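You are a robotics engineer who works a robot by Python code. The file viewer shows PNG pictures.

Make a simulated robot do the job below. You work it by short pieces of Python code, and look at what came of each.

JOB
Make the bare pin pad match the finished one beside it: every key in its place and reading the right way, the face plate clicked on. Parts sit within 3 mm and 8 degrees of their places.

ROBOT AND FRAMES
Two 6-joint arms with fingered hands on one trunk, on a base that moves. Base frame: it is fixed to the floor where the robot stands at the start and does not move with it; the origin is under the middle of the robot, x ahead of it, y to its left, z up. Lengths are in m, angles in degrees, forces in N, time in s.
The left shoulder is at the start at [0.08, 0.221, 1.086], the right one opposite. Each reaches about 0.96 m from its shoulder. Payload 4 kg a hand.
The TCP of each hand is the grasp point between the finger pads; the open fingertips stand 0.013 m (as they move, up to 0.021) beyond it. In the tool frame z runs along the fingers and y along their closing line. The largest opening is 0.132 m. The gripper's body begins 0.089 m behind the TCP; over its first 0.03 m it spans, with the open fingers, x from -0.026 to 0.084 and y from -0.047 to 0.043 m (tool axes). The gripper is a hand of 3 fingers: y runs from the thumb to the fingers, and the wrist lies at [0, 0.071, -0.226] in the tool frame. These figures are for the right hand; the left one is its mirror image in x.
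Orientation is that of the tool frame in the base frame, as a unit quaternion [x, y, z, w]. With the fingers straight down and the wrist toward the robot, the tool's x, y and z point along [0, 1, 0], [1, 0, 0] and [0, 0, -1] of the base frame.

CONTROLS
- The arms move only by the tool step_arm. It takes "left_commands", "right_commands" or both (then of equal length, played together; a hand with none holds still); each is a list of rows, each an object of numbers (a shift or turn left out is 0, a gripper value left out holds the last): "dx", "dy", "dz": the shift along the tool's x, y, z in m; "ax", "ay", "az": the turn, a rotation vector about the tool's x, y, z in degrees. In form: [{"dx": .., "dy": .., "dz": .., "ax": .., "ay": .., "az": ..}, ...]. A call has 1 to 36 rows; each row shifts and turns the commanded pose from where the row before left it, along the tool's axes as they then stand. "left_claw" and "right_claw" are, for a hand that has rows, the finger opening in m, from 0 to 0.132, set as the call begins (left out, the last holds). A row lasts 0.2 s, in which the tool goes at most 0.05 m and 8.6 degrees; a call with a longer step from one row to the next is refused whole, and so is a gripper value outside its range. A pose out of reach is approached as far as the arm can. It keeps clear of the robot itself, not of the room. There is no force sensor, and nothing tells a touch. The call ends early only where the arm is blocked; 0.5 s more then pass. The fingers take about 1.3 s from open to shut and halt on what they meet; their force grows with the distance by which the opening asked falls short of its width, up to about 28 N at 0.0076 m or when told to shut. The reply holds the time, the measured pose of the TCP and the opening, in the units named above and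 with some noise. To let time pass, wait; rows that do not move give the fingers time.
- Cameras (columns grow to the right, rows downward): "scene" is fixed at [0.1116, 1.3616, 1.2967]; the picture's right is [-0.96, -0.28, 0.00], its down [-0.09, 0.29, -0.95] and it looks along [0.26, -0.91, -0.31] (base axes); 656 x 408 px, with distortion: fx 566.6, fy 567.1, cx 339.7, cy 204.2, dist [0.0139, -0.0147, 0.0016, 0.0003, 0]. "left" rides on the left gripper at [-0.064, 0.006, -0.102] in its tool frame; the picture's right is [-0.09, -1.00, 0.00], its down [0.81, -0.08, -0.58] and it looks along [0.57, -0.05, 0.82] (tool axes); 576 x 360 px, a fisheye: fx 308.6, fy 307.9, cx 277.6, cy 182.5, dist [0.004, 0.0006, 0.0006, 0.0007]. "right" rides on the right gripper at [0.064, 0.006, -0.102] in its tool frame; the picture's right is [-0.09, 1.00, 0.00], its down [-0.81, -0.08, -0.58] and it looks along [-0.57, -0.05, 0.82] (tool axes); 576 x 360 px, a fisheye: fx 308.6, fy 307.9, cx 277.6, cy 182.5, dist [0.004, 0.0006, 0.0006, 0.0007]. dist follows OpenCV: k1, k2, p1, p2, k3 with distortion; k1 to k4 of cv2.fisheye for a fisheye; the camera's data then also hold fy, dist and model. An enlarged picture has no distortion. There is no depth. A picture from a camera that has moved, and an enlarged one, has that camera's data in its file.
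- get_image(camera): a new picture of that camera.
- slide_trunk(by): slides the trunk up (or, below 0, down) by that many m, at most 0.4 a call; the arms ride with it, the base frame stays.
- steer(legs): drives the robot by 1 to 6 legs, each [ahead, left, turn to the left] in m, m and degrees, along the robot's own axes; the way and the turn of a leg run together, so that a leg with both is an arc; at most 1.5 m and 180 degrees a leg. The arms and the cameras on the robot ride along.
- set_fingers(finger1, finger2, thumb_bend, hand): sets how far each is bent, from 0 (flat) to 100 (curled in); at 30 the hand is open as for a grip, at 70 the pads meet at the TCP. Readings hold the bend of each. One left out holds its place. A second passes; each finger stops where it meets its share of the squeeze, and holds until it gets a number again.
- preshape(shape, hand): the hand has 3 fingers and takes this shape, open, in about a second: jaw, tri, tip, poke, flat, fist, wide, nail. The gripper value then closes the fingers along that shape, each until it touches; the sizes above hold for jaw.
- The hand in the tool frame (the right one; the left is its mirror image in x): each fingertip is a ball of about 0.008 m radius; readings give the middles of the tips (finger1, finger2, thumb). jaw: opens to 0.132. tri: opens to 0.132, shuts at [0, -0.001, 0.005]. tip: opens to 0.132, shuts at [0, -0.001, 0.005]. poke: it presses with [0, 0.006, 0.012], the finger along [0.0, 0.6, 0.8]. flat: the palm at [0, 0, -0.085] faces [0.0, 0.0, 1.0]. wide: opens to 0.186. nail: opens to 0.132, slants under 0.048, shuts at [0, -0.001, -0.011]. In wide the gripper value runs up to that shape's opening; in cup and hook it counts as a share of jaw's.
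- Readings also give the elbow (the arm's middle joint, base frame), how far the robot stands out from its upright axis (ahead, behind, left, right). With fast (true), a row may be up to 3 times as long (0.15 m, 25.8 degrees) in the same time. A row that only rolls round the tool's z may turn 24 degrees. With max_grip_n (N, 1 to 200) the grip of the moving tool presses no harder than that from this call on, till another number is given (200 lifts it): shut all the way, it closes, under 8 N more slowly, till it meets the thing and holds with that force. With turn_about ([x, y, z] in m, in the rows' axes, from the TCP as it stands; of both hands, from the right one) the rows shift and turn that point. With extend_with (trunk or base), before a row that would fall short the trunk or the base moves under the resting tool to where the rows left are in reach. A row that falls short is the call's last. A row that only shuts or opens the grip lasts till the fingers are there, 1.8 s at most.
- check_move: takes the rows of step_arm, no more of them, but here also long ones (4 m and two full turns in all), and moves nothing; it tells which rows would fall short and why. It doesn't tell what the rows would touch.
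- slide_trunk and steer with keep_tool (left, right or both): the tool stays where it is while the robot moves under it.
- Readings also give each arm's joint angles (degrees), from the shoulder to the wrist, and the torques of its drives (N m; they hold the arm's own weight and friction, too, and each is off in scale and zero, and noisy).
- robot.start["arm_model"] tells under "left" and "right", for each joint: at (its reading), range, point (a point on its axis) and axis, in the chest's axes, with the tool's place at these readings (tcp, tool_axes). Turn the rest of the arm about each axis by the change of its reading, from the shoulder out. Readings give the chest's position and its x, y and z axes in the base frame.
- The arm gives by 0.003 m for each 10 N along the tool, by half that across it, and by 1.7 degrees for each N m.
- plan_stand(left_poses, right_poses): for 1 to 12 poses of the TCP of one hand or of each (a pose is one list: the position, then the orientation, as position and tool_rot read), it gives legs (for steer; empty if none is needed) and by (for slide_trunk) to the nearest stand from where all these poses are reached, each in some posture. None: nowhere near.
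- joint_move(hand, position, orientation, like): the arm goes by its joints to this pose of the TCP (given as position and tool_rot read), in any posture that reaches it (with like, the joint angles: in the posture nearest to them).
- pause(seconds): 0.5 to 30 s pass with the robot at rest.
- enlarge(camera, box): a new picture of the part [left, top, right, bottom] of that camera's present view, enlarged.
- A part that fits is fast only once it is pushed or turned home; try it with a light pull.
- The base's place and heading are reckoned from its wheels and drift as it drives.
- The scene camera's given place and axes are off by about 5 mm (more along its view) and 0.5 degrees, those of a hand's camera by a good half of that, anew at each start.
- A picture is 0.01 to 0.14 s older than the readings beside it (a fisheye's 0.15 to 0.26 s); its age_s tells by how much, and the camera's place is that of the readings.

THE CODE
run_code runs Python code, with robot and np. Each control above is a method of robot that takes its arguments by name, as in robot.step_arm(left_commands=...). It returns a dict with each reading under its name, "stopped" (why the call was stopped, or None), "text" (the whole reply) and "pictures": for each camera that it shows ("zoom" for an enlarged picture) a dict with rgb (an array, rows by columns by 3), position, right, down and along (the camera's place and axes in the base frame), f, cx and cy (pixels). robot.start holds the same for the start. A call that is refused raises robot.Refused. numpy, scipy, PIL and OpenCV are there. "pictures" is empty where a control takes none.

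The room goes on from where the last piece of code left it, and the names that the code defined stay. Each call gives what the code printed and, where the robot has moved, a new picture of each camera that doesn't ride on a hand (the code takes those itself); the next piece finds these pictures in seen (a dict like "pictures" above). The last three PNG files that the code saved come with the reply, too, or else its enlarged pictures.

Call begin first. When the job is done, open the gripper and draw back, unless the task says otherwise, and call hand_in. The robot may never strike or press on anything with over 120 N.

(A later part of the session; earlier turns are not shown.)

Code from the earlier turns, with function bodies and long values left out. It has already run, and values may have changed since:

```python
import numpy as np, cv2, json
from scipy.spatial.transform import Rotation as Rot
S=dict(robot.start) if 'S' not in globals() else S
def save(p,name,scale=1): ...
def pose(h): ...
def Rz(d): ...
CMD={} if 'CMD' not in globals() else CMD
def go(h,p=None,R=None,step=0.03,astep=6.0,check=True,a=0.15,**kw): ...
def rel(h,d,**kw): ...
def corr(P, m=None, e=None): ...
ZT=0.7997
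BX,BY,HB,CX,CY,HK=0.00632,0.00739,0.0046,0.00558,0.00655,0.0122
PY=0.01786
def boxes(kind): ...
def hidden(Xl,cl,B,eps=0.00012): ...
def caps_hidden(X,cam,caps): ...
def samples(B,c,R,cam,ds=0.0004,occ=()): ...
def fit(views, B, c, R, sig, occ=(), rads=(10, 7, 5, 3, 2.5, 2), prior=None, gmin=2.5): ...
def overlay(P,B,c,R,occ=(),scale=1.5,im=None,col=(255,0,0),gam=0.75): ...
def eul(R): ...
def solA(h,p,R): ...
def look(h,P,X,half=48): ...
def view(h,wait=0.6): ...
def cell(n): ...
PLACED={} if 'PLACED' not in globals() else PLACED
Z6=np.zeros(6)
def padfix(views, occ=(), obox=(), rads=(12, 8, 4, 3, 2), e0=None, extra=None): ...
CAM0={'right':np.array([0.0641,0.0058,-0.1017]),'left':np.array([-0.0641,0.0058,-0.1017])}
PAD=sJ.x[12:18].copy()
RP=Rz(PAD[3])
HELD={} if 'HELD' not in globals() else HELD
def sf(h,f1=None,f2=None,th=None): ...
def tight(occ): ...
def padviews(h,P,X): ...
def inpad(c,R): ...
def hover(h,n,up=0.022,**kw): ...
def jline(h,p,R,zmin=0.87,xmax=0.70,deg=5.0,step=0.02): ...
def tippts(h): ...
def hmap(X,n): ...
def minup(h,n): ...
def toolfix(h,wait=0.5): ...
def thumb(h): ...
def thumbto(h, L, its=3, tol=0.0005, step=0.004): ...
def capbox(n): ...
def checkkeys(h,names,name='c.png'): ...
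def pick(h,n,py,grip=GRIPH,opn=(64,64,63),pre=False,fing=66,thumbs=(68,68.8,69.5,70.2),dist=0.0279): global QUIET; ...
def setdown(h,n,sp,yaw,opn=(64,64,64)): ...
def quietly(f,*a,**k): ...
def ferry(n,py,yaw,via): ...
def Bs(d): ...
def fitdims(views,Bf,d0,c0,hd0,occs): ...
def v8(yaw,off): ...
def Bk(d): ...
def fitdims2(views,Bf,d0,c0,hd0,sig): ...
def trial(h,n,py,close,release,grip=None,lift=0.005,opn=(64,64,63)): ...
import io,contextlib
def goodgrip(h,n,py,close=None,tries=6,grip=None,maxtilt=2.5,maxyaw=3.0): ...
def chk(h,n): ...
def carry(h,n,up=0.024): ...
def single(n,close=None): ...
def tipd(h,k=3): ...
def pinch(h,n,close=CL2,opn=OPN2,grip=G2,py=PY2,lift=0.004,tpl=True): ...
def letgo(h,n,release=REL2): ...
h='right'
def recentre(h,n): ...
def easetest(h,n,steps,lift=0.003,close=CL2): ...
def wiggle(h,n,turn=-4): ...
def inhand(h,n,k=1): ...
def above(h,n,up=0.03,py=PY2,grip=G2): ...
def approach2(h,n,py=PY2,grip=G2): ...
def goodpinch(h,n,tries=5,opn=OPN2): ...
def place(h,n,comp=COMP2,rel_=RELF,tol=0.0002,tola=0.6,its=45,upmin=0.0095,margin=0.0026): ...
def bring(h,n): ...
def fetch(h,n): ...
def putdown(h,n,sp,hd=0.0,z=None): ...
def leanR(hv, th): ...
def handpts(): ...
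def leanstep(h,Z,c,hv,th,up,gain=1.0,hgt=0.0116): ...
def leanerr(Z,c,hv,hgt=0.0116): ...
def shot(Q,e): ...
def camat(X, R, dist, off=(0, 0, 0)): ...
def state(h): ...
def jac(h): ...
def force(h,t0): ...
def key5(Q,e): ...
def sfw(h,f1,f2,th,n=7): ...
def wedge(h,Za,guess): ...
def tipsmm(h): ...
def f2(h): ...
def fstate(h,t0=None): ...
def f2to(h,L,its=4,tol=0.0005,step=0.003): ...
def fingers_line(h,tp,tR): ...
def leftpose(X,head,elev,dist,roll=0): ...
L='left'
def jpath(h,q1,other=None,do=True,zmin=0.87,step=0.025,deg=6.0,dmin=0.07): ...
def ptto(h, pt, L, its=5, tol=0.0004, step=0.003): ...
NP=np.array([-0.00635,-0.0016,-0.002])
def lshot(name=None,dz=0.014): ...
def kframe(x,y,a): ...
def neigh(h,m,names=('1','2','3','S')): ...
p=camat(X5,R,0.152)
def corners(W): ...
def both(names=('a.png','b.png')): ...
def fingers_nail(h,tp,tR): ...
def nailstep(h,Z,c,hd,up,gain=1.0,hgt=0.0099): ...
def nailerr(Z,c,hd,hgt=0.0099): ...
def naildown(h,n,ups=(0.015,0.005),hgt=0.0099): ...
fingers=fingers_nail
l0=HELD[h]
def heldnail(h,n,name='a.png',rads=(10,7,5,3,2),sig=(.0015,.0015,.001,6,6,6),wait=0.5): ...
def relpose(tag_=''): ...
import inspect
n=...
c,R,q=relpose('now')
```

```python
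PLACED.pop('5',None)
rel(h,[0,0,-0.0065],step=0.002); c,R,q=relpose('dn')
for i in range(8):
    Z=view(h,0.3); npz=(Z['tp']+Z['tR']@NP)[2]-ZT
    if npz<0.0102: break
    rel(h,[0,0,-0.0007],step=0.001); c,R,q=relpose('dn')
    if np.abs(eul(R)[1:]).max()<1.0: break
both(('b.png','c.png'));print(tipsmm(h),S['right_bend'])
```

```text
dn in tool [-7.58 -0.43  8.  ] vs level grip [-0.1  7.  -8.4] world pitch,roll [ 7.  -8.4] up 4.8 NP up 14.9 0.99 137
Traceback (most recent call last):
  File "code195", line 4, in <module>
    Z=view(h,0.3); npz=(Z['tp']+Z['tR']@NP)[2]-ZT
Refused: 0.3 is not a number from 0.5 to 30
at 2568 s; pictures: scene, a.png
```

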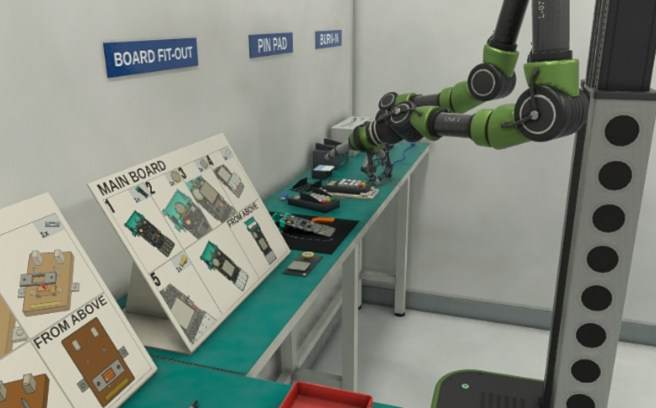

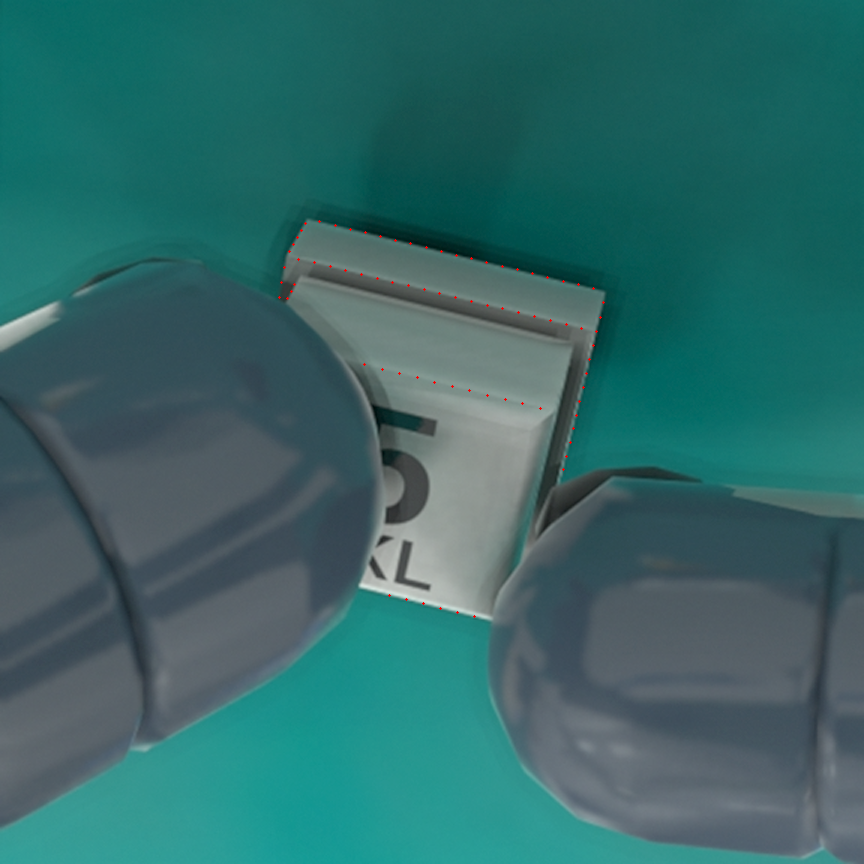

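```python
for i in range(10):
    Z=view(h,0.5); npz=(Z['tp']+Z['tR']@NP)[2]-ZT
    if npz<0.0102: break
    rel(h,[0,0,-0.0007],step=0.001); c,R,q=relpose('dn')
    if np.abs(eul(R)[1:]).max()<1.0: break
both(('b.png','c.png'));print(tipsmm(h),S['right_bend'],CMD[h][0]-pose(h)[0])
```

```text
dn in tool [-7.58 -0.43  7.99] vs level grip [-0.1  7.  -8.4] world pitch,roll [ 7.2 -8.4] up 3.5 NP up 13.5 0.99 137
dn in tool [-7.58 -0.44  7.99] vs level grip [-0.1  7.1 -8.4] world pitch,roll [ 7.1 -8.4] up 3.1 NP up 13.2 0.95 137
dn in tool [-7.59 -0.44  8.  ] vs level grip [-0.1  7.1 -8.4] world pitch,roll [ 7.2 -8.4] up 3.3 NP up 13.4 0.92 137
dn in tool [-7.59 -0.44  8.  ] vs level grip [-0.1  7.1 -8.4] world pitch,roll [ 7.2 -8.3] up 1.6 NP up 11.7 0.93 137
dn in tool [-7.53 -0.29  7.95] vs level grip [ 0.1  6.4 -8.5] world pitch,roll [ 6.5 -8.5] up 1.9 NP up 11.9 0.91 129
dn in tool [-7.47 -0.83  7.6 ] vs level grip [ 0.7  7.3 -3.2] world pitch,roll [ 7.4 -3.2] up 1.4 NP up 11.0 0.94 154
dn in tool [-7.18 -0.91  7.59] vs level grip [ 0.6  6.  -1.1] world pitch,roll [ 6.1 -1.1] up 0.4 NP up 10.0 0.89 181
[[12.1, 85.2, -3.3], [-11.6, 11.5, -10.1], [0.3, -9.9, -12.2]] [20.0, 73.0, 58.0] [0.0002 0.0004 0.0008]
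at 2580 s; pictures: scene, a.png, b.png, c.png
```

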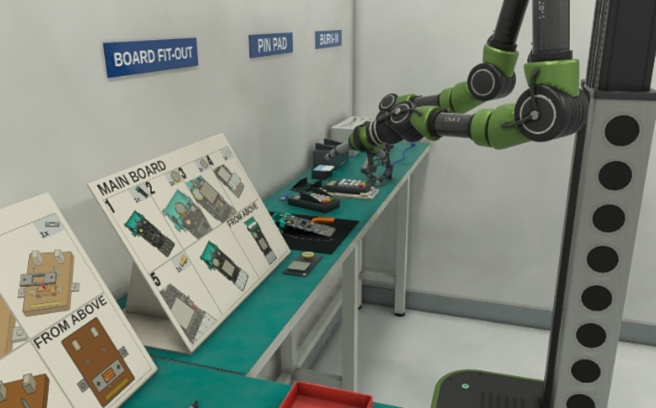

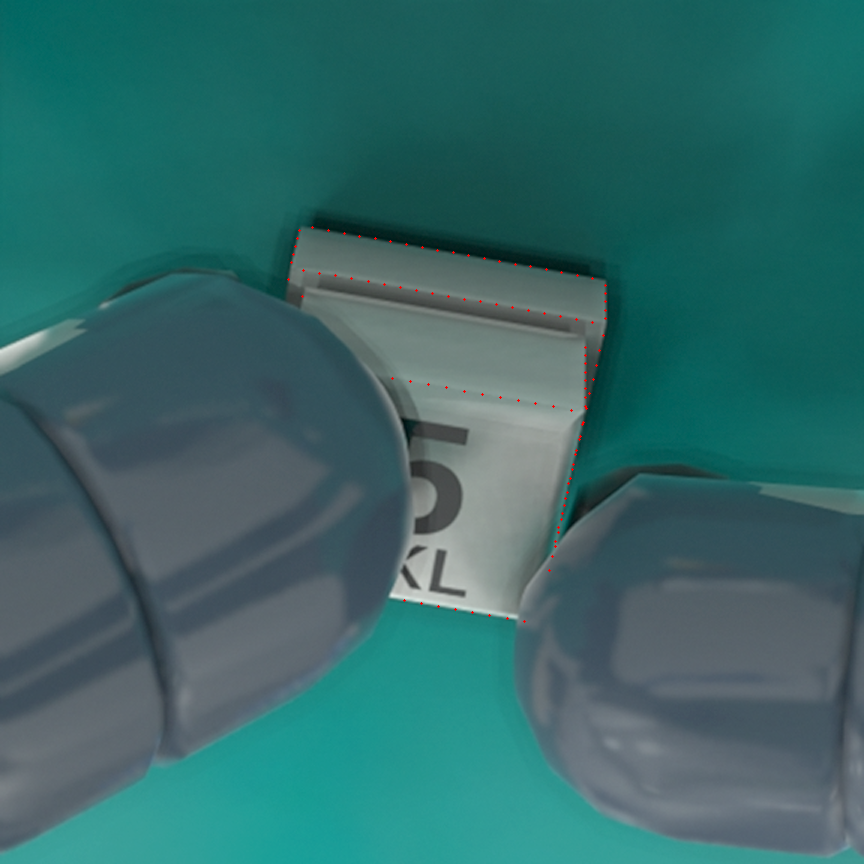

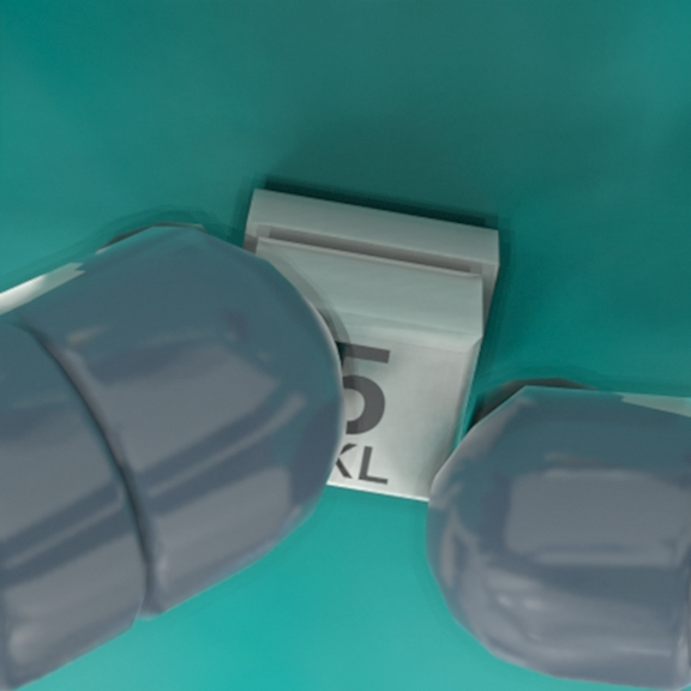

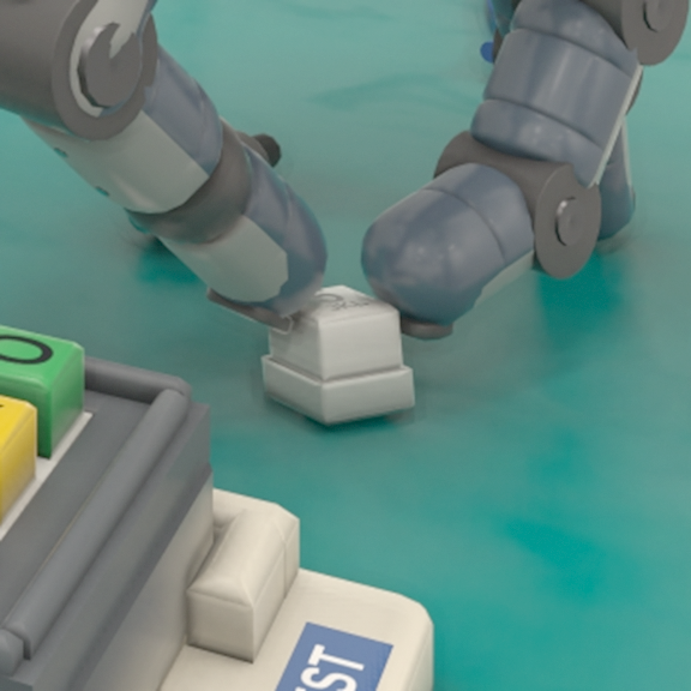

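```python
c,R,q=relpose('st')
for i in range(2):
    rel(h,[0,0,-0.0006],step=0.001); c,R,q=relpose('dn')
    if np.abs(eul(R)[1:]).max()<1.5: break
both(('b.png','c.png'));print(tipsmm(h),S['right_bend'],CMD[h][0]-pose(h)[0])
```

```text
st in tool [-7.12 -0.88  7.52] vs level grip [ 0.9  5.8 -1. ] world pitch,roll [ 5.9 -0.9] up 0.5 NP up 10.0 0.93 180
dn in tool [-7.03 -0.76  7.34] vs level grip [ 1.1  5.8 -0.7] world pitch,roll [ 5.9 -0.7] up 0.5 NP up 9.9 0.94 178
dn in tool [-7.16 -0.83  7.21] vs level grip [ 1.4  6.7 -0.4] world pitch,roll [ 6.8 -0.4] up 0.7 NP up 9.9 0.93 178
[[12.1, 85.2, -3.3], [-11.6, 11.5, -10.1], [0.3, -9.9, -12.2]] [20.0, 73.0, 58.0] [ 0.      0.0006 -0.0002]
at 2583 s; pictures: scene, a.png, b.png, c.png
```

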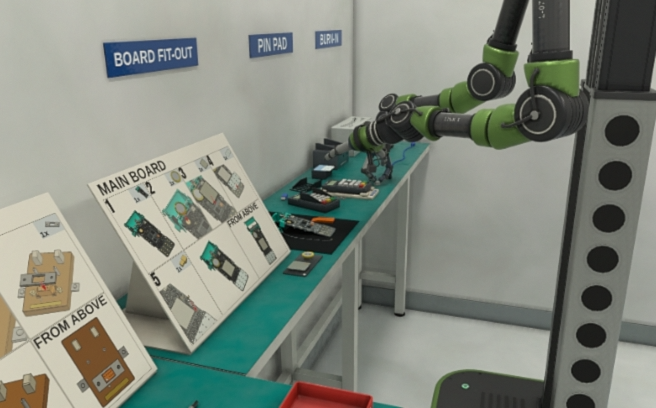

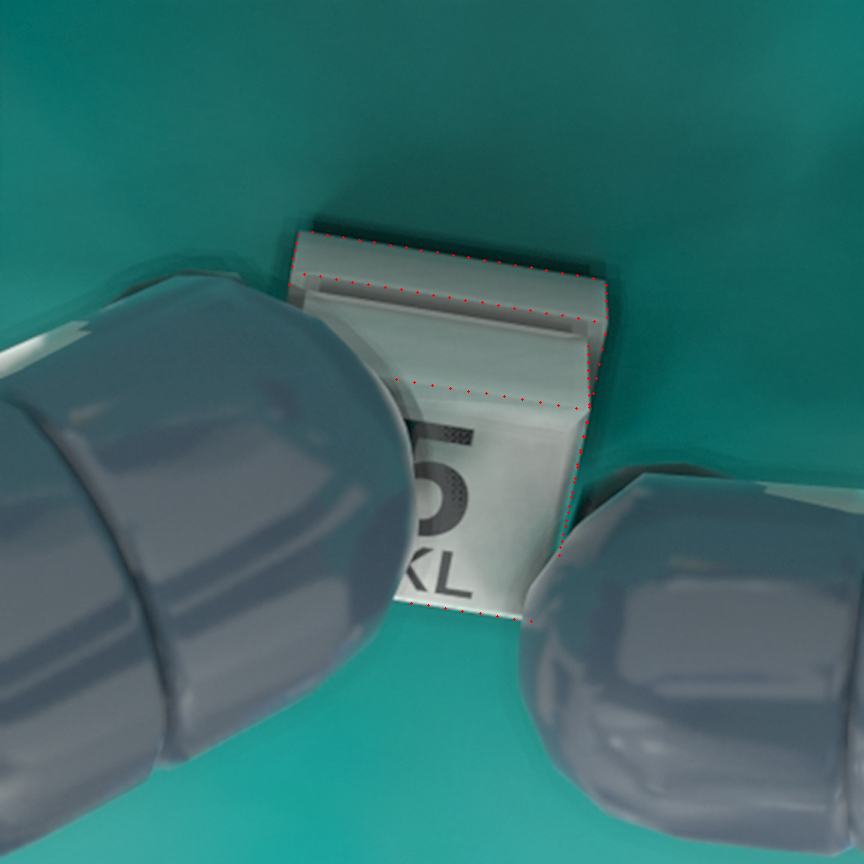

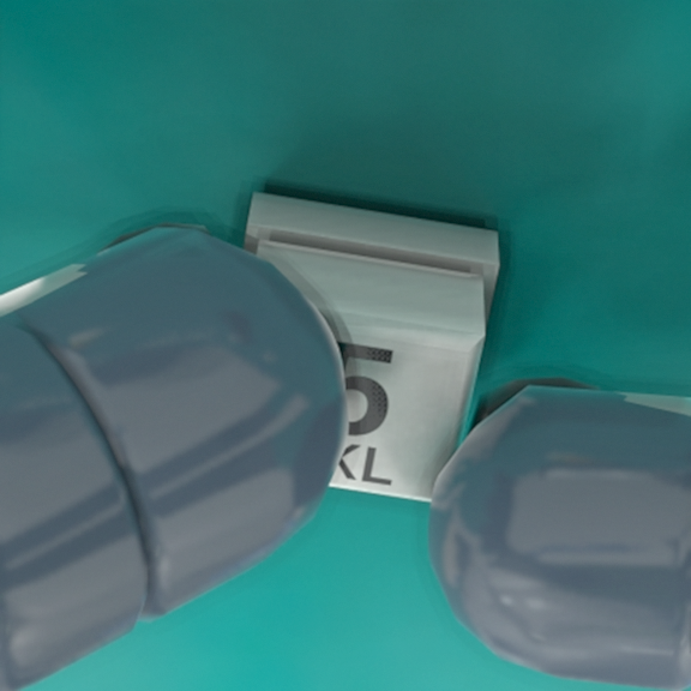

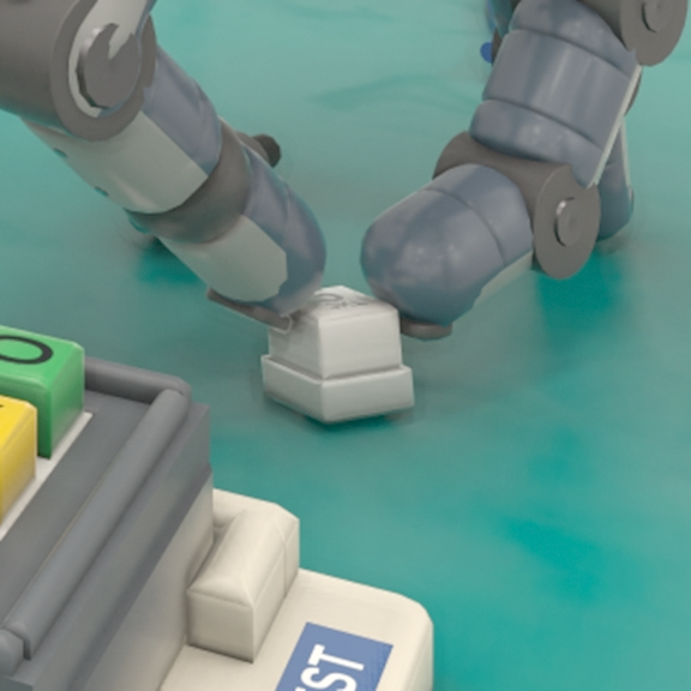

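```python
hd=eul(R)[0]
for i in range(4):
    rel(h,Rz(hd)@np.array([-0.0005,0,-0.0001]),step=0.001); c,R,q=relpose('bk')
    if np.abs(eul(R)[1:]).max()<1.5: break
both(('b.png','c.png'));print(tipsmm(h),S['right_bend'],CMD[h][0]-pose(h)[0])
```

```text
bk in tool [-7.   -0.8   7.27] vs level grip [ 1.4  5.9 -0.4] world pitch,roll [ 5.9 -0.4] up 0.5 NP up 9.8 0.94 178
bk in tool [-6.94 -0.79  7.25] vs level grip [ 1.5  5.6 -0.4] world pitch,roll [ 5.7 -0.4] up 0.5 NP up 9.8 0.94 178
bk in tool [-6.43 -0.61  7.27] vs level grip [ 1.2  3.1 -0.7] world pitch,roll [ 3.  -0.7] up -0.6 NP up 8.7 0.93 179
bk in tool [-5.92 -0.37  7.29] vs level grip [ 0.9  0.5 -1. ] world pitch,roll [ 0.4 -1. ] up 0.6 NP up 9.9 0.92 180
[[12.1, 85.2, -3.3], [-11.6, 11.5, -10.1], [0.3, -9.9, -12.2]] [20.0, 73.0, 58.0] [ 0.0003 -0.0016 -0.0023]
at 2588 s; pictures: scene, a.png, b.png, c.png
```

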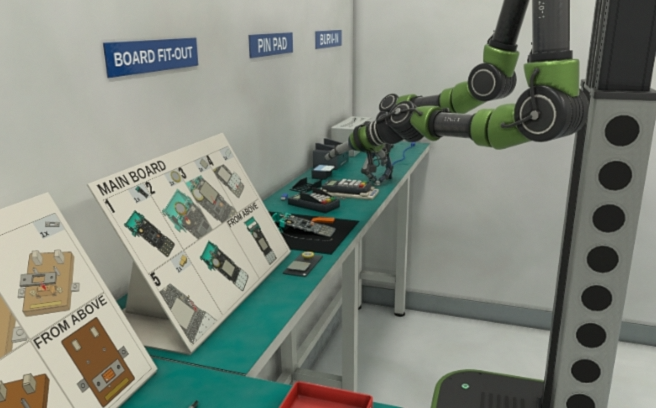

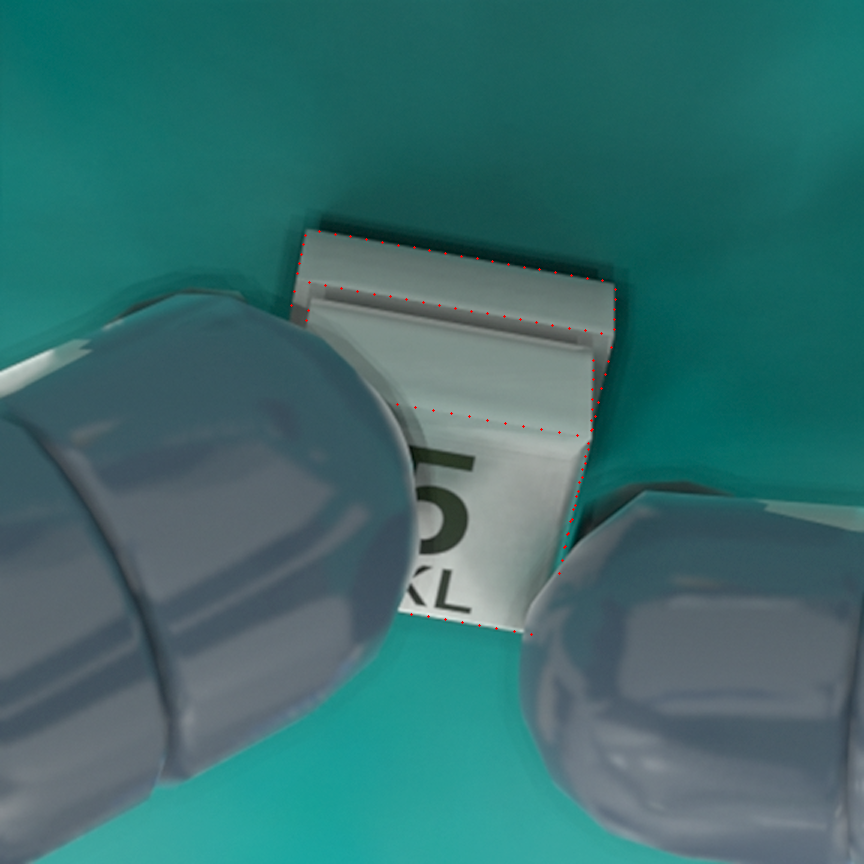

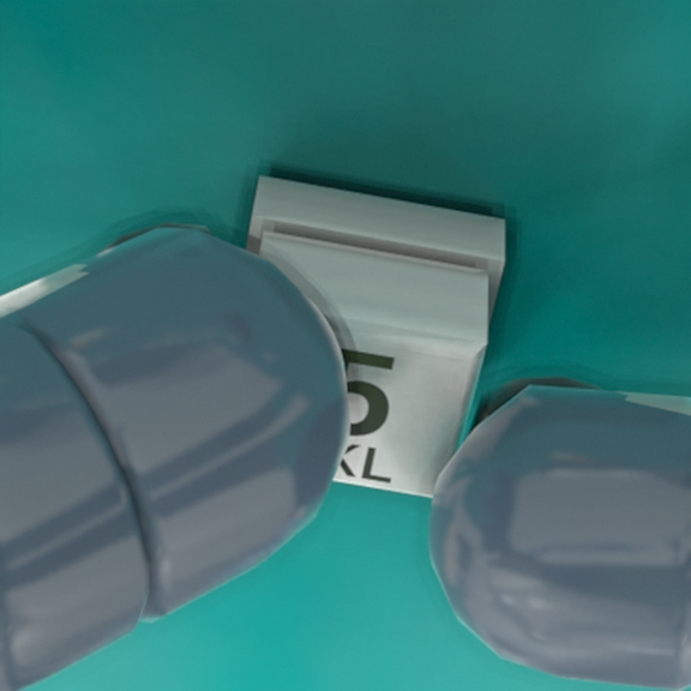

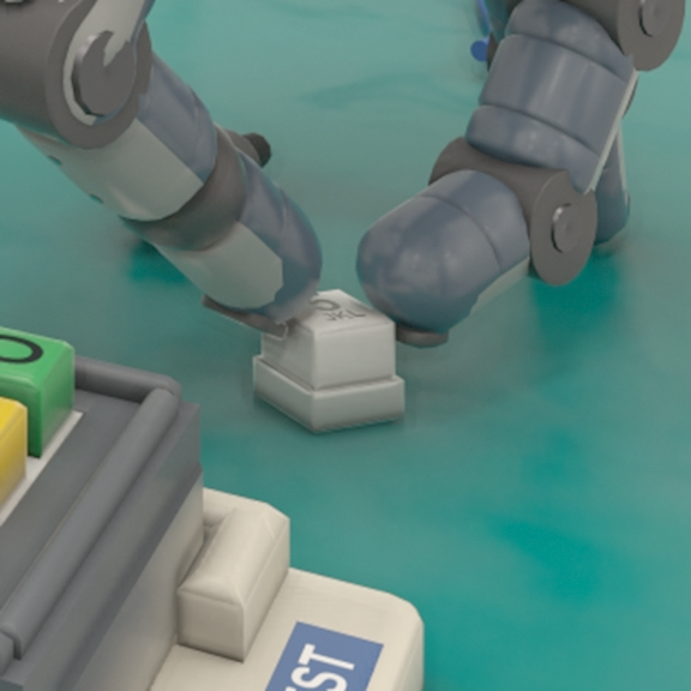

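```python
rel(h,[0,0,0.002],step=0.001); c,R,q=relpose('up')
rel(h,[0,0,0.004],step=0.001); c,R,q=relpose('up')
rel(h,[0,0,0.006],step=0.002); c,R,q=relpose('up')
both(('b.png','c.png'));print(tipsmm(h),S['right_bend'],CMD[h][0]-pose(h)[0])
```

```text
up in tool [-6.18 -0.4   7.49] vs level grip [ 0.6  1.3 -1.4] world pitch,roll [ 1.3 -1.4] up 1.3 NP up 10.9 0.97 182
up in tool [-7.   -0.42  7.75] vs level grip [ 0.9  4.9 -5.1] world pitch,roll [ 5.  -5.1] up 4.3 NP up 14.1 0.99 158
up in tool [-7.08 -0.43  7.78] vs level grip [ 0.8  5.1 -5. ] world pitch,roll [ 5.1 -5.1] up 9.7 NP up 19.5 0.99 157
[[12.1, 85.2, -3.3], [-11.8, 9.5, -9.4], [0.3, -9.9, -12.2]] [20.0, 73.0, 58.0] [-0.0009  0.0002  0.0003]
at 2593 s; pictures: scene, a.png, b.png, c.png
```

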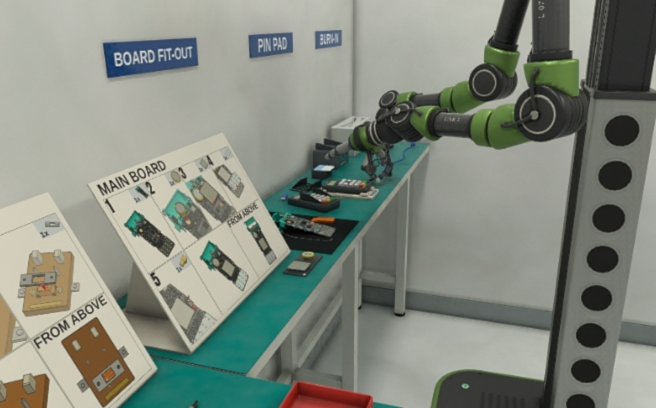

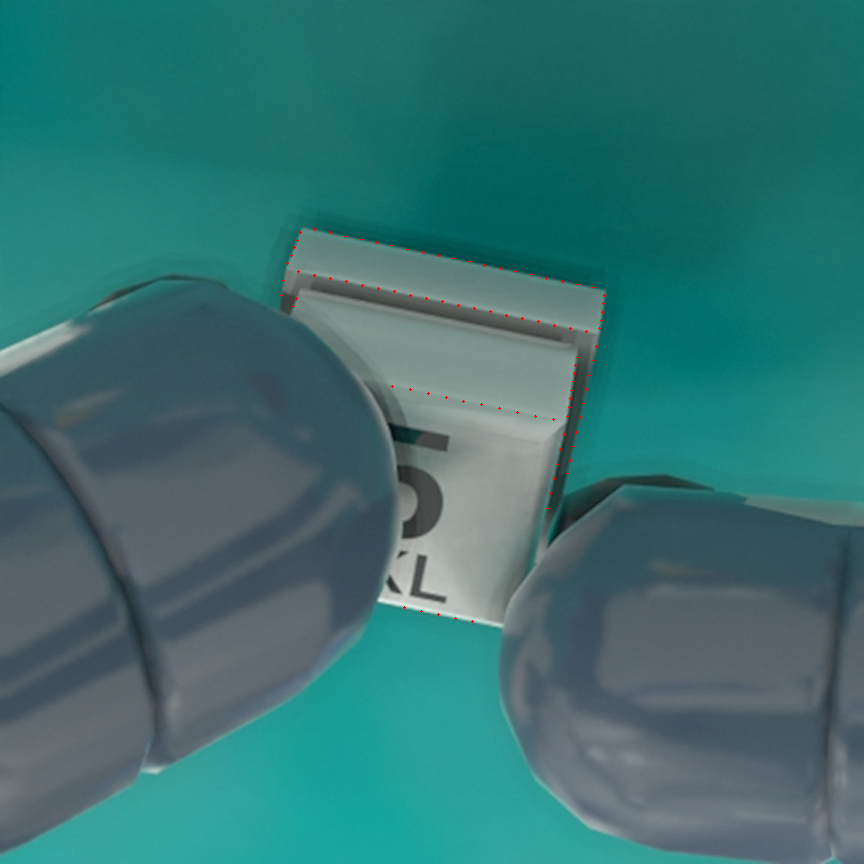

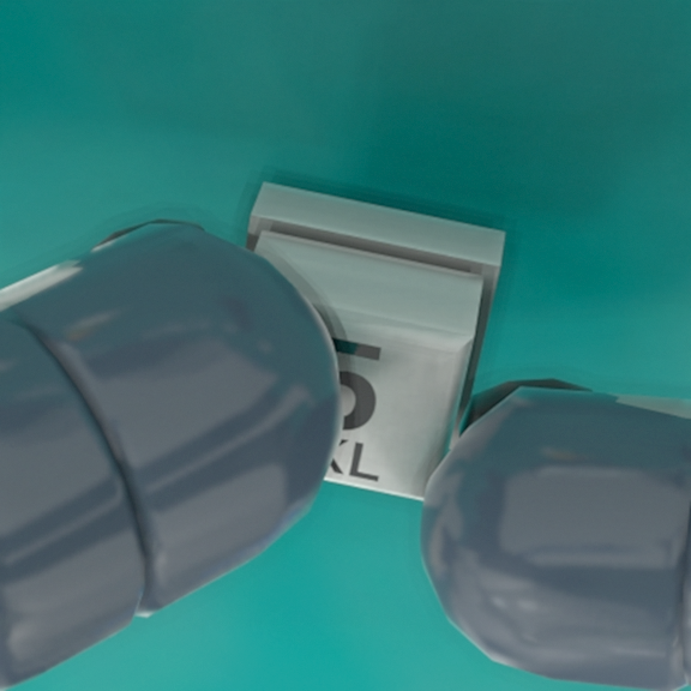

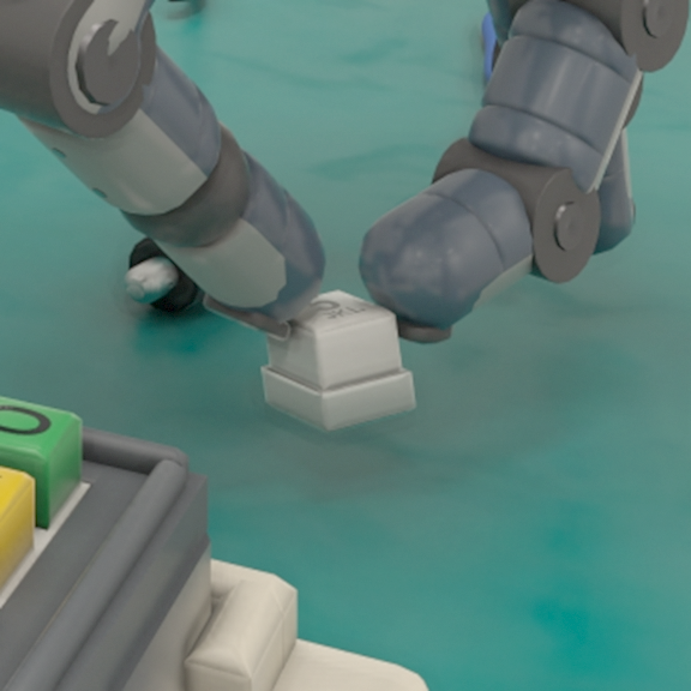

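```python
p,R=hover(h,n,0.0036); print(p,eul(R), solA(h,p,R))
T_=np.array(S[h+'_fingertips'])
for i,t in enumerate(T_): print(i,(RP.T@(p+R@t-PAD[:3])*1e3).round(1))
print('NP',(RP.T@(p+R@NP-PAD[:3])*1e3).round(1))
print('cam',p+R@CAM0[h],'wrist',p+R@np.array([0,0.071,-0.226]))
lp_,lR=pose('left'); print('left',lp_,[ (lp_+lR@np.array(t)).round(3) for t in S['left_fingertips']])
print('knuckle thumb',p+R@np.array([0,-0.06,-0.05]),p+R@np.array([0,-0.047,-0.1]))
```

```text
Traceback (most recent call last):
  File "code200", line 1, in <module>
    p,R=hover(h,n,0.0036); print(p,eul(R), solA(h,p,R))
        ~~~~~^^^^^^^^^^^^
KeyError: 'trunk'
at 2593 s; pictures: none, as the robot has not moved
```

```python
n='5'
p,R=hover(h,n,0.0036); print(p,eul(R), solA(h,p,R))
T_=np.array(S[h+'_fingertips'])
for i,t in enumerate(T_): print(i,(RP.T@(p+R@t-PAD[:3])*1e3).round(1))
print('NP',(RP.T@(p+R@NP-PAD[:3])*1e3).round(1))
print('cam',p+R@CAM0[h],'wrist',p+R@np.array([0,0.071,-0.226]))
lp_,lR=pose('left'); print('left',lp_,[ (lp_+lR@np.array(t)).round(3) for t in S['left_fingertips']])
print('knuckle thumb',p+R@np.array([0,-0.06,-0.05]),p+R@np.array([0,-0.047,-0.1]))
```

```text
[ 0.5481 -0.2206  0.8348] [  12.5292   -6.431  -173.7276] [ 11.9072  17.6402   0.      59.4341  43.7233 -93.9474  59.1992]
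0 [ 55.1 -79.2   8.1]
1 [ 12.5 -13.   19.7]
2 [19.1  8.2 25.9]
NP [15.6 -0.  14.2]
cam [ 0.603  -0.2257  0.9418] wrist [ 0.5451 -0.3189  1.0503]
left [ 0.4721 -0.0519  0.9525] [array([ 0.407, -0.082,  0.934]), array([ 0.411, -0.096,  0.954]), array([ 0.54 , -0.021,  0.956])]
knuckle thumb [ 0.5302 -0.1691  0.8907] [ 0.5289 -0.1882  0.9386]
at 2593 s; pictures: none, as the robot has not moved
```

```python
src='''
_caps0=caps_hidden if '_caps0' not in globals() else _caps0
PADOCC=False
def caps_hidden(X,cam,caps):
    hh=_caps0(X,cam,caps)
    if PADOCC:
        Bx=[]
        for k in PLACED:
            c=cell(k); ey=CY+(PY if k in 'SC' else 0); Bx.append((c[0]-CX-0.0003,c[0]+CX+0.0003,c[1]-ey-0.0003,c[1]+ey+0.0003,0,0.0133))
        Xl=(X-PAD[:3])@RP; hh=hh|hidden(Xl,RP.T@(cam-PAD[:3]),Bx,eps=0)|(Xl[:,2]<0.0058)
    return hh
def measn(h,n,name='a.png',wait=0.5,keep=True,sig=(.001,.001,.0004,5,5,5),rads=(10,7,5,3,2),prior=None):
    global PADOCC
    P=view(h,wait); cl,Rl=HELD[h]; B=boxes('key'); c=P['tp']+P['tR']@cl; R=P['tR']@Rl
    V=padviews(h,P,c); occ=fingers(h,P['tp'],P['tR']); e,qp=padfix(V,occ,[(B,c,R)])
    Z=corr(look(h,P,P['tp']+P['tR']@(HREF[0]-[0,0,0.005]),48),Z6,e); tp,tR=Z['tp'],Z['tR']; occ=tight(fingers(h,tp,tR))
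    PADOCC=True
    try:
        c,R,q=fit([Z],B,tp+tR@cl,tR@Rl,np.array(sig),occ=occ,rads=rads,prior=(tp+tR@HREF[0],tR@HREF[1]))
        if name: save(overlay(Z,B,c,R,occ),name)
    finally: PADOCC=False
    HELD[h]=(tR.T@(c-tp),tR.T@R); lp,Rp=inpad(c,R); d=lp-cell(n)
    c1=tp+tR@HREF[0]; R1=tR@HREF[1]; l1,Rp1=inpad(c1,R1); d1=l1-cell(n)
    print('  off',(d*1e3).round(2),'ypr',eul(Rp).round(1),'| rigid',(d1*1e3).round(2),eul(Rp1).round(1),'| in grip',eul(HREF[1].T@HELD[h][1]).round(1),q['inl'],q['n'],'| pad',qp['inl'],qp['n'],'lag %.1f'%((CMD[h][0]-tp)[2]*1e3))
    return dict(Z=Z,c=c,R=R,d=d,ypr=eul(Rp),d1=d1,ypr1=eul(Rp1),c1=c1,R1=R1,q=q,qp=qp,e=e,P=P,tilt=eul(HREF[1].T@HELD[h][1]))
'''
open('lib22.py','w').write(src); exec(src)
rel(h,[0,0,0.034],step=0.004); c,R,q=relpose('up')
p,R=hover(h,n,0.022); go(h,p,R,step=0.006,astep=2.5)
c,R,q=relpose('over'); HREF=(HELD[h][0].copy(),HELD[h][1].copy())
m=measn(h,n)
both(('b.png','c.png'))
```

```text
up in tool [-7.32 -0.5   7.84] vs level grip [ 0.8  6.1 -5.2] world pitch,roll [ 6.2 -5.2] up 44.2 NP up 54.1 0.99 159
over in tool [-7.49 -0.48  7.85] vs level grip [ 1.   7.1 -5.5] world pitch,roll [ 1.  -0.4] up 44.7 NP up 54.7 0.89 159
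  off [ 0.97 -0.1  22.65] ypr [ 0.5  1.  -0.5] | rigid [ 0.99 -0.13 22.71] [ 0.5  1.  -0.5] | in grip [-0.  0. -0.] 0.9 159 | pad 0.95 229 lag -0.6
at 2603 s; pictures: scene, a.png, b.png, c.png
```

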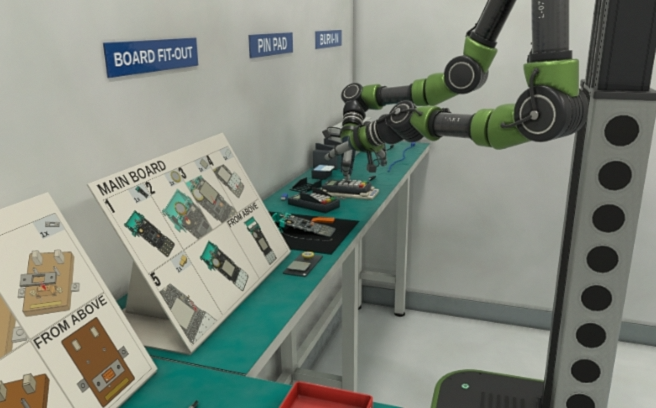

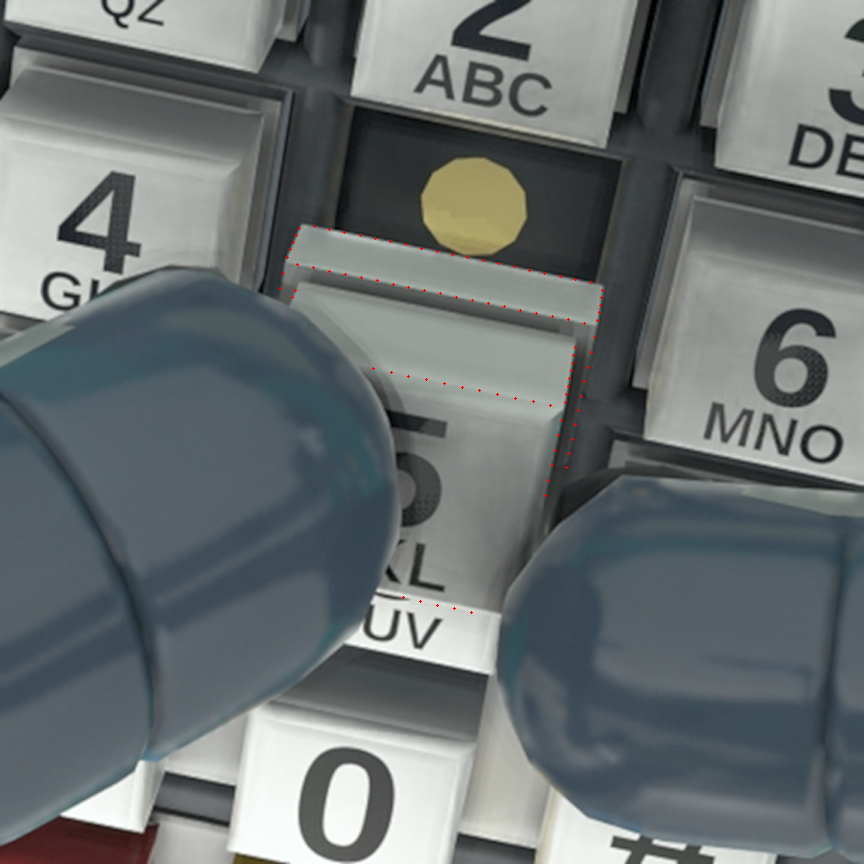

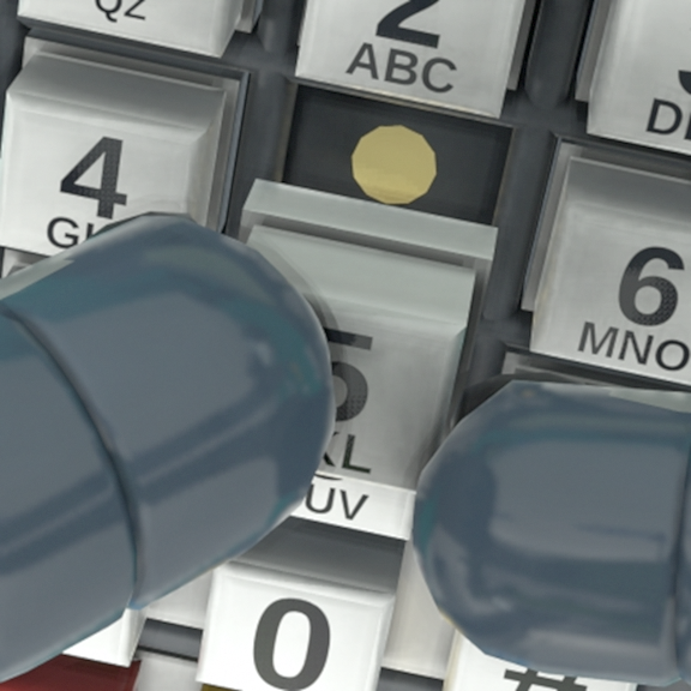

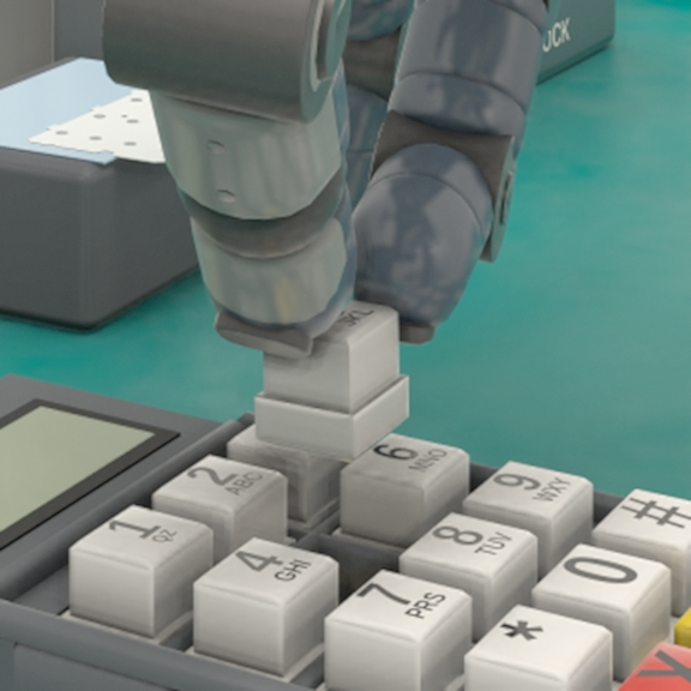

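```python
src='''
KOFF={} if 'KOFF' not in globals() else KOFF
def capsB(names):
    Bx=[(-0.03,0.045,-0.03,0.03,-0.001,0.0058)]
    for k in names:
        c=cell(k)+np.r_[KOFF.get(k,np.zeros(2)),0]
        for dy in ((0,) if k not in 'SC' else (-PY,0,PY)): Bx.append((c[0]-CX,c[0]+CX,c[1]+dy-CY,c[1]+dy+CY,0.0062,c[2]+HK))
    return Bx
def moved(P,c,R):
    # camera such that the apparent pad pose (c,R) becomes the true one
    Q=dict(P); M=RP@R.T; Q['position']=PAD[:3]+M@(np.array(P['position'])-c)
    for k in ('right','down','along'): Q[k]=M@np.array(P[k])
    return Q
LAPP=None
def leftfix(occ=(),obox=None,name=None,X=None,half=28):
    global LAPP,samples
    PL=view(L,0.5); X=PAD[:3]+RP@np.array([0.014,0,0.013]) if X is None else X; ZL=look(L,PL,X,half*1.5); Bx=capsB('12346789S')
    s0=samples
    def s1(B,c,R,cam,ds=0.0006,occ=()):
        XS,TS,WS=s0(B,c,R,cam,ds,occ); ok=XS[:,2]>0.0075
        if obox is not None: ok&=~hidden((PAD[:3]+XS@RP.T-obox[1])@obox[2],obox[2].T@(cam-obox[1]),obox[0],eps=-0.001)
        return XS[ok],TS[ok],WS[ok]
    samples=s1
    try:
        best=None; g=[(0,0)] if LAPP is not None else [(a,b) for a in (-0.002,0,0.002) for b in (-0.002,0,0.002)]
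        for a,b in g:
            c=PAD[:3]+a*np.array(ZL['right'])+b*np.array(ZL['down'])+(0 if LAPP is None else LAPP)
            c,R,q=fit([ZL],Bx,c,RP,np.array([.002,.002,.002,0.25,0.25,0.25]),occ=occ,rads=(12,8,5,3,2),prior=(PAD[:3],RP))
            if best is None or q['inl']>best[2]['inl']: best=(c,R,q)
        c,R,q=best; LAPP=c-PAD[:3]; Q=moved(ZL,c,R)
        im=overlay(Q,Bx,PAD[:3],RP,occ,scale=2,col=(0,255,255),gam=0.7)
    finally: samples=s0
    return Q,q,im
def stereo(m,name='b.png'):
    global PADOCC
    Z=m['Z']; B=boxes('key'); occ=tight(fingers(h,Z['tp'],Z['tR'])); Q,ql,im=leftfix(occ,(B,m['c'],m['R']))
    PADOCC=True
    try:
        c,R,q=fit([Z,Q],B,m['c'],m['R'],np.array([.002,.002,.002,5,5,5]),occ=occ,rads=(6,4,3,2))
        im=overlay(Q,B,c,R,occ,scale=2,im=im)
    finally: PADOCC=False
    if name: save(im[::-1,::-1][200:950,200:950],name,1.2)
    lp,Rp=inpad(c,R); print('  stereo off',((lp-cell(n))*1e3).round(2),eul(Rp).round(1),q['inl'],q['n'],'sd',q['sd'][:3].round(2),'| left',ql['inl'],ql['n'],(LAPP*1e3).round(1),'in tool',(Z['tR'].T@(c-Z['tp'])*1e3).round(2))
    return c,R
'''
open('lib22.py','a').write(src); exec(src)
m=measn(h,n); c,R=stereo(m)
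```

```text
off [ 1.   -0.1  22.65] ypr [ 0.5  1.  -0.4] | rigid [ 1.02 -0.13 22.71] [ 0.5  1.  -0.4] | in grip [0. 0. 0.] 0.89 159 | pad 0.95 229 lag -0.6
  stereo off [ 0.75 -0.01 22.1 ] [ 0.2  0.9 -0. ] 0.64 366 sd [0.05 0.06 0.06] | left 0.68 830 [-0.  -0.3  0.6] in tool [-7.79 -0.59  8.44]
at 2604 s; pictures: scene, a.png, b.png
```

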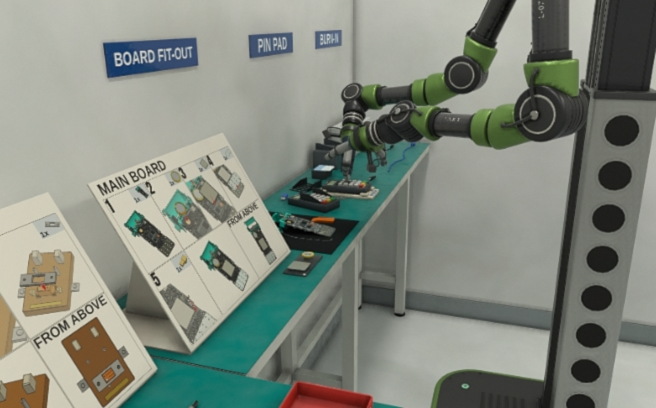

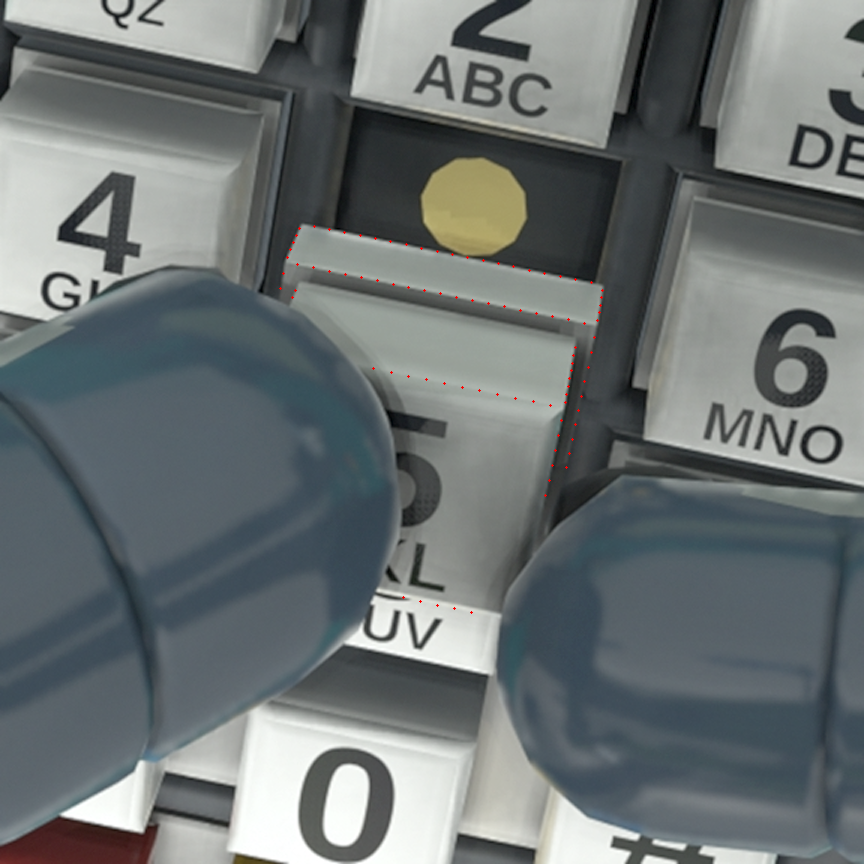

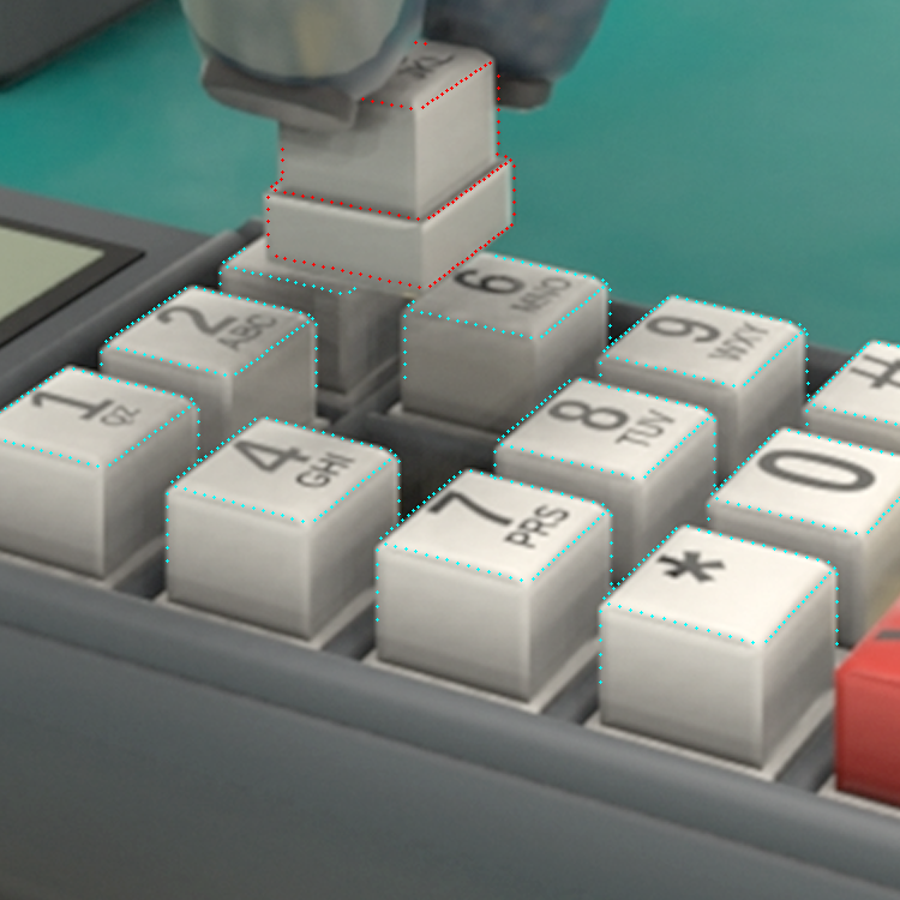

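```python
src='''
def setref(m,c,R):
    global HREF
    Z=m['Z']; HREF=(Z['tR'].T@(c-Z['tp']),Z['tR'].T@R); HELD[h]=(HREF[0].copy(),HREF[1].copy())
SG=(.001,.001,.00005,5,5,5)
def servon(up,aim=(0,0,0),tol=0.0002,tolz=0.0005,tola=0.6,its=12,m=None,tilt=True):
    for it in range(its+1):
        if m is None: m=measn(h,n,sig=SG)
        assert m['q']['inl']>0.55 and m['qp']['inl']>0.5 and np.abs(m['tilt']).max()<4
        c,R,Z=m['c'],m['R'],m['Z']; err=PAD[:3]+RP@(cell(n)+[aim[0],aim[1],up])-c
        if (np.abs(RP.T@err)[:2].max()<tol and abs(err[2])<tolz and abs(aim[2]-m['ypr'][0])<tola) or it==its: return m,it<its
        g=1.0 if np.linalg.norm(err)>0.002 else 0.7
        rv=Rot.from_matrix(RP@Rz(aim[2])@R.T).as_rotvec(); rv=np.where(np.abs(np.degrees(rv))>([1.0,1.0,0.3] if tilt else [90,90,0.3]),rv*g,0); dR=Rot.from_rotvec(rv).as_matrix()
        go(h,CMD[h][0]+g*err+(c-Z['tp'])-dR@(c-Z['tp']),dR@CMD[h][1],step=0.002,a=0,check=False); m=None
'''
open('lib22.py','a').write(src); exec(src)
setref(m,c,R)
m,ok=servon(0.0145,tol=0.0006,tolz=0.001,tola=1); c,R=stereo(m)
m,ok=servon(0.0085,tol=0.0005,tolz=0.0008,m=m); c,R=stereo(m)
```

```text
off [ 0.76 -0.04 22.11] ypr [ 0.3  0.8 -0.1] | rigid [ 0.76 -0.02 22.11] [ 0.2  0.9 -0. ] | in grip [ 0.1 -0.1 -0.1] 0.84 160 | pad 0.95 229 lag -0.6
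  off [-0.18  0.95 13.75] ypr [ 0.5  0.5 -0.6] | rigid [-0.18  1.08 13.74] [0.2 0.8 0. ] | in grip [ 0.3 -0.3 -0.6] 0.84 159 | pad 0.97 218 lag 0.1
  off [-0.47  0.36 14.88] ypr [-0.1  0.7 -0.3] | rigid [-0.46  0.44 14.88] [-0.3  1.   0.1] | in grip [ 0.2 -0.3 -0.4] 0.9 159 | pad 0.96 210 lag -0.5
  stereo off [-0.44  0.36 14.94] [-0.1  0.8 -0.3] 0.74 364 sd [0.05 0.05 0.05] | left 0.7 756 [-0.  -0.4  0.6] in tool [-7.78 -0.51  8.37]
  off [ 0.6  -0.3   8.79] ypr [ 0.1  0.4 -0.6] | rigid [ 0.59 -0.16  8.79] [-0.3  0.9  0.1] | in grip [ 0.4 -0.5 -0.7] 0.81 159 | pad 1.0 198 lag -0.8
  off [0.27 0.23 8.04] ypr [-0.1  0.4 -0.3] | rigid [0.27 0.31 8.03] [-0.3  1.   0. ] | in grip [ 0.2 -0.6 -0.3] 0.86 158 | pad 0.99 200 lag -0.2
  stereo off [0.31 0.24 8.12] [-0.   0.4 -0.3] 0.69 309 sd [0.06 0.05 0.09] | left 0.69 726 [-0.  -0.3  0.6] in tool [-7.75 -0.52  8.36]
at 2611 s; pictures: scene, a.png, b.png
```

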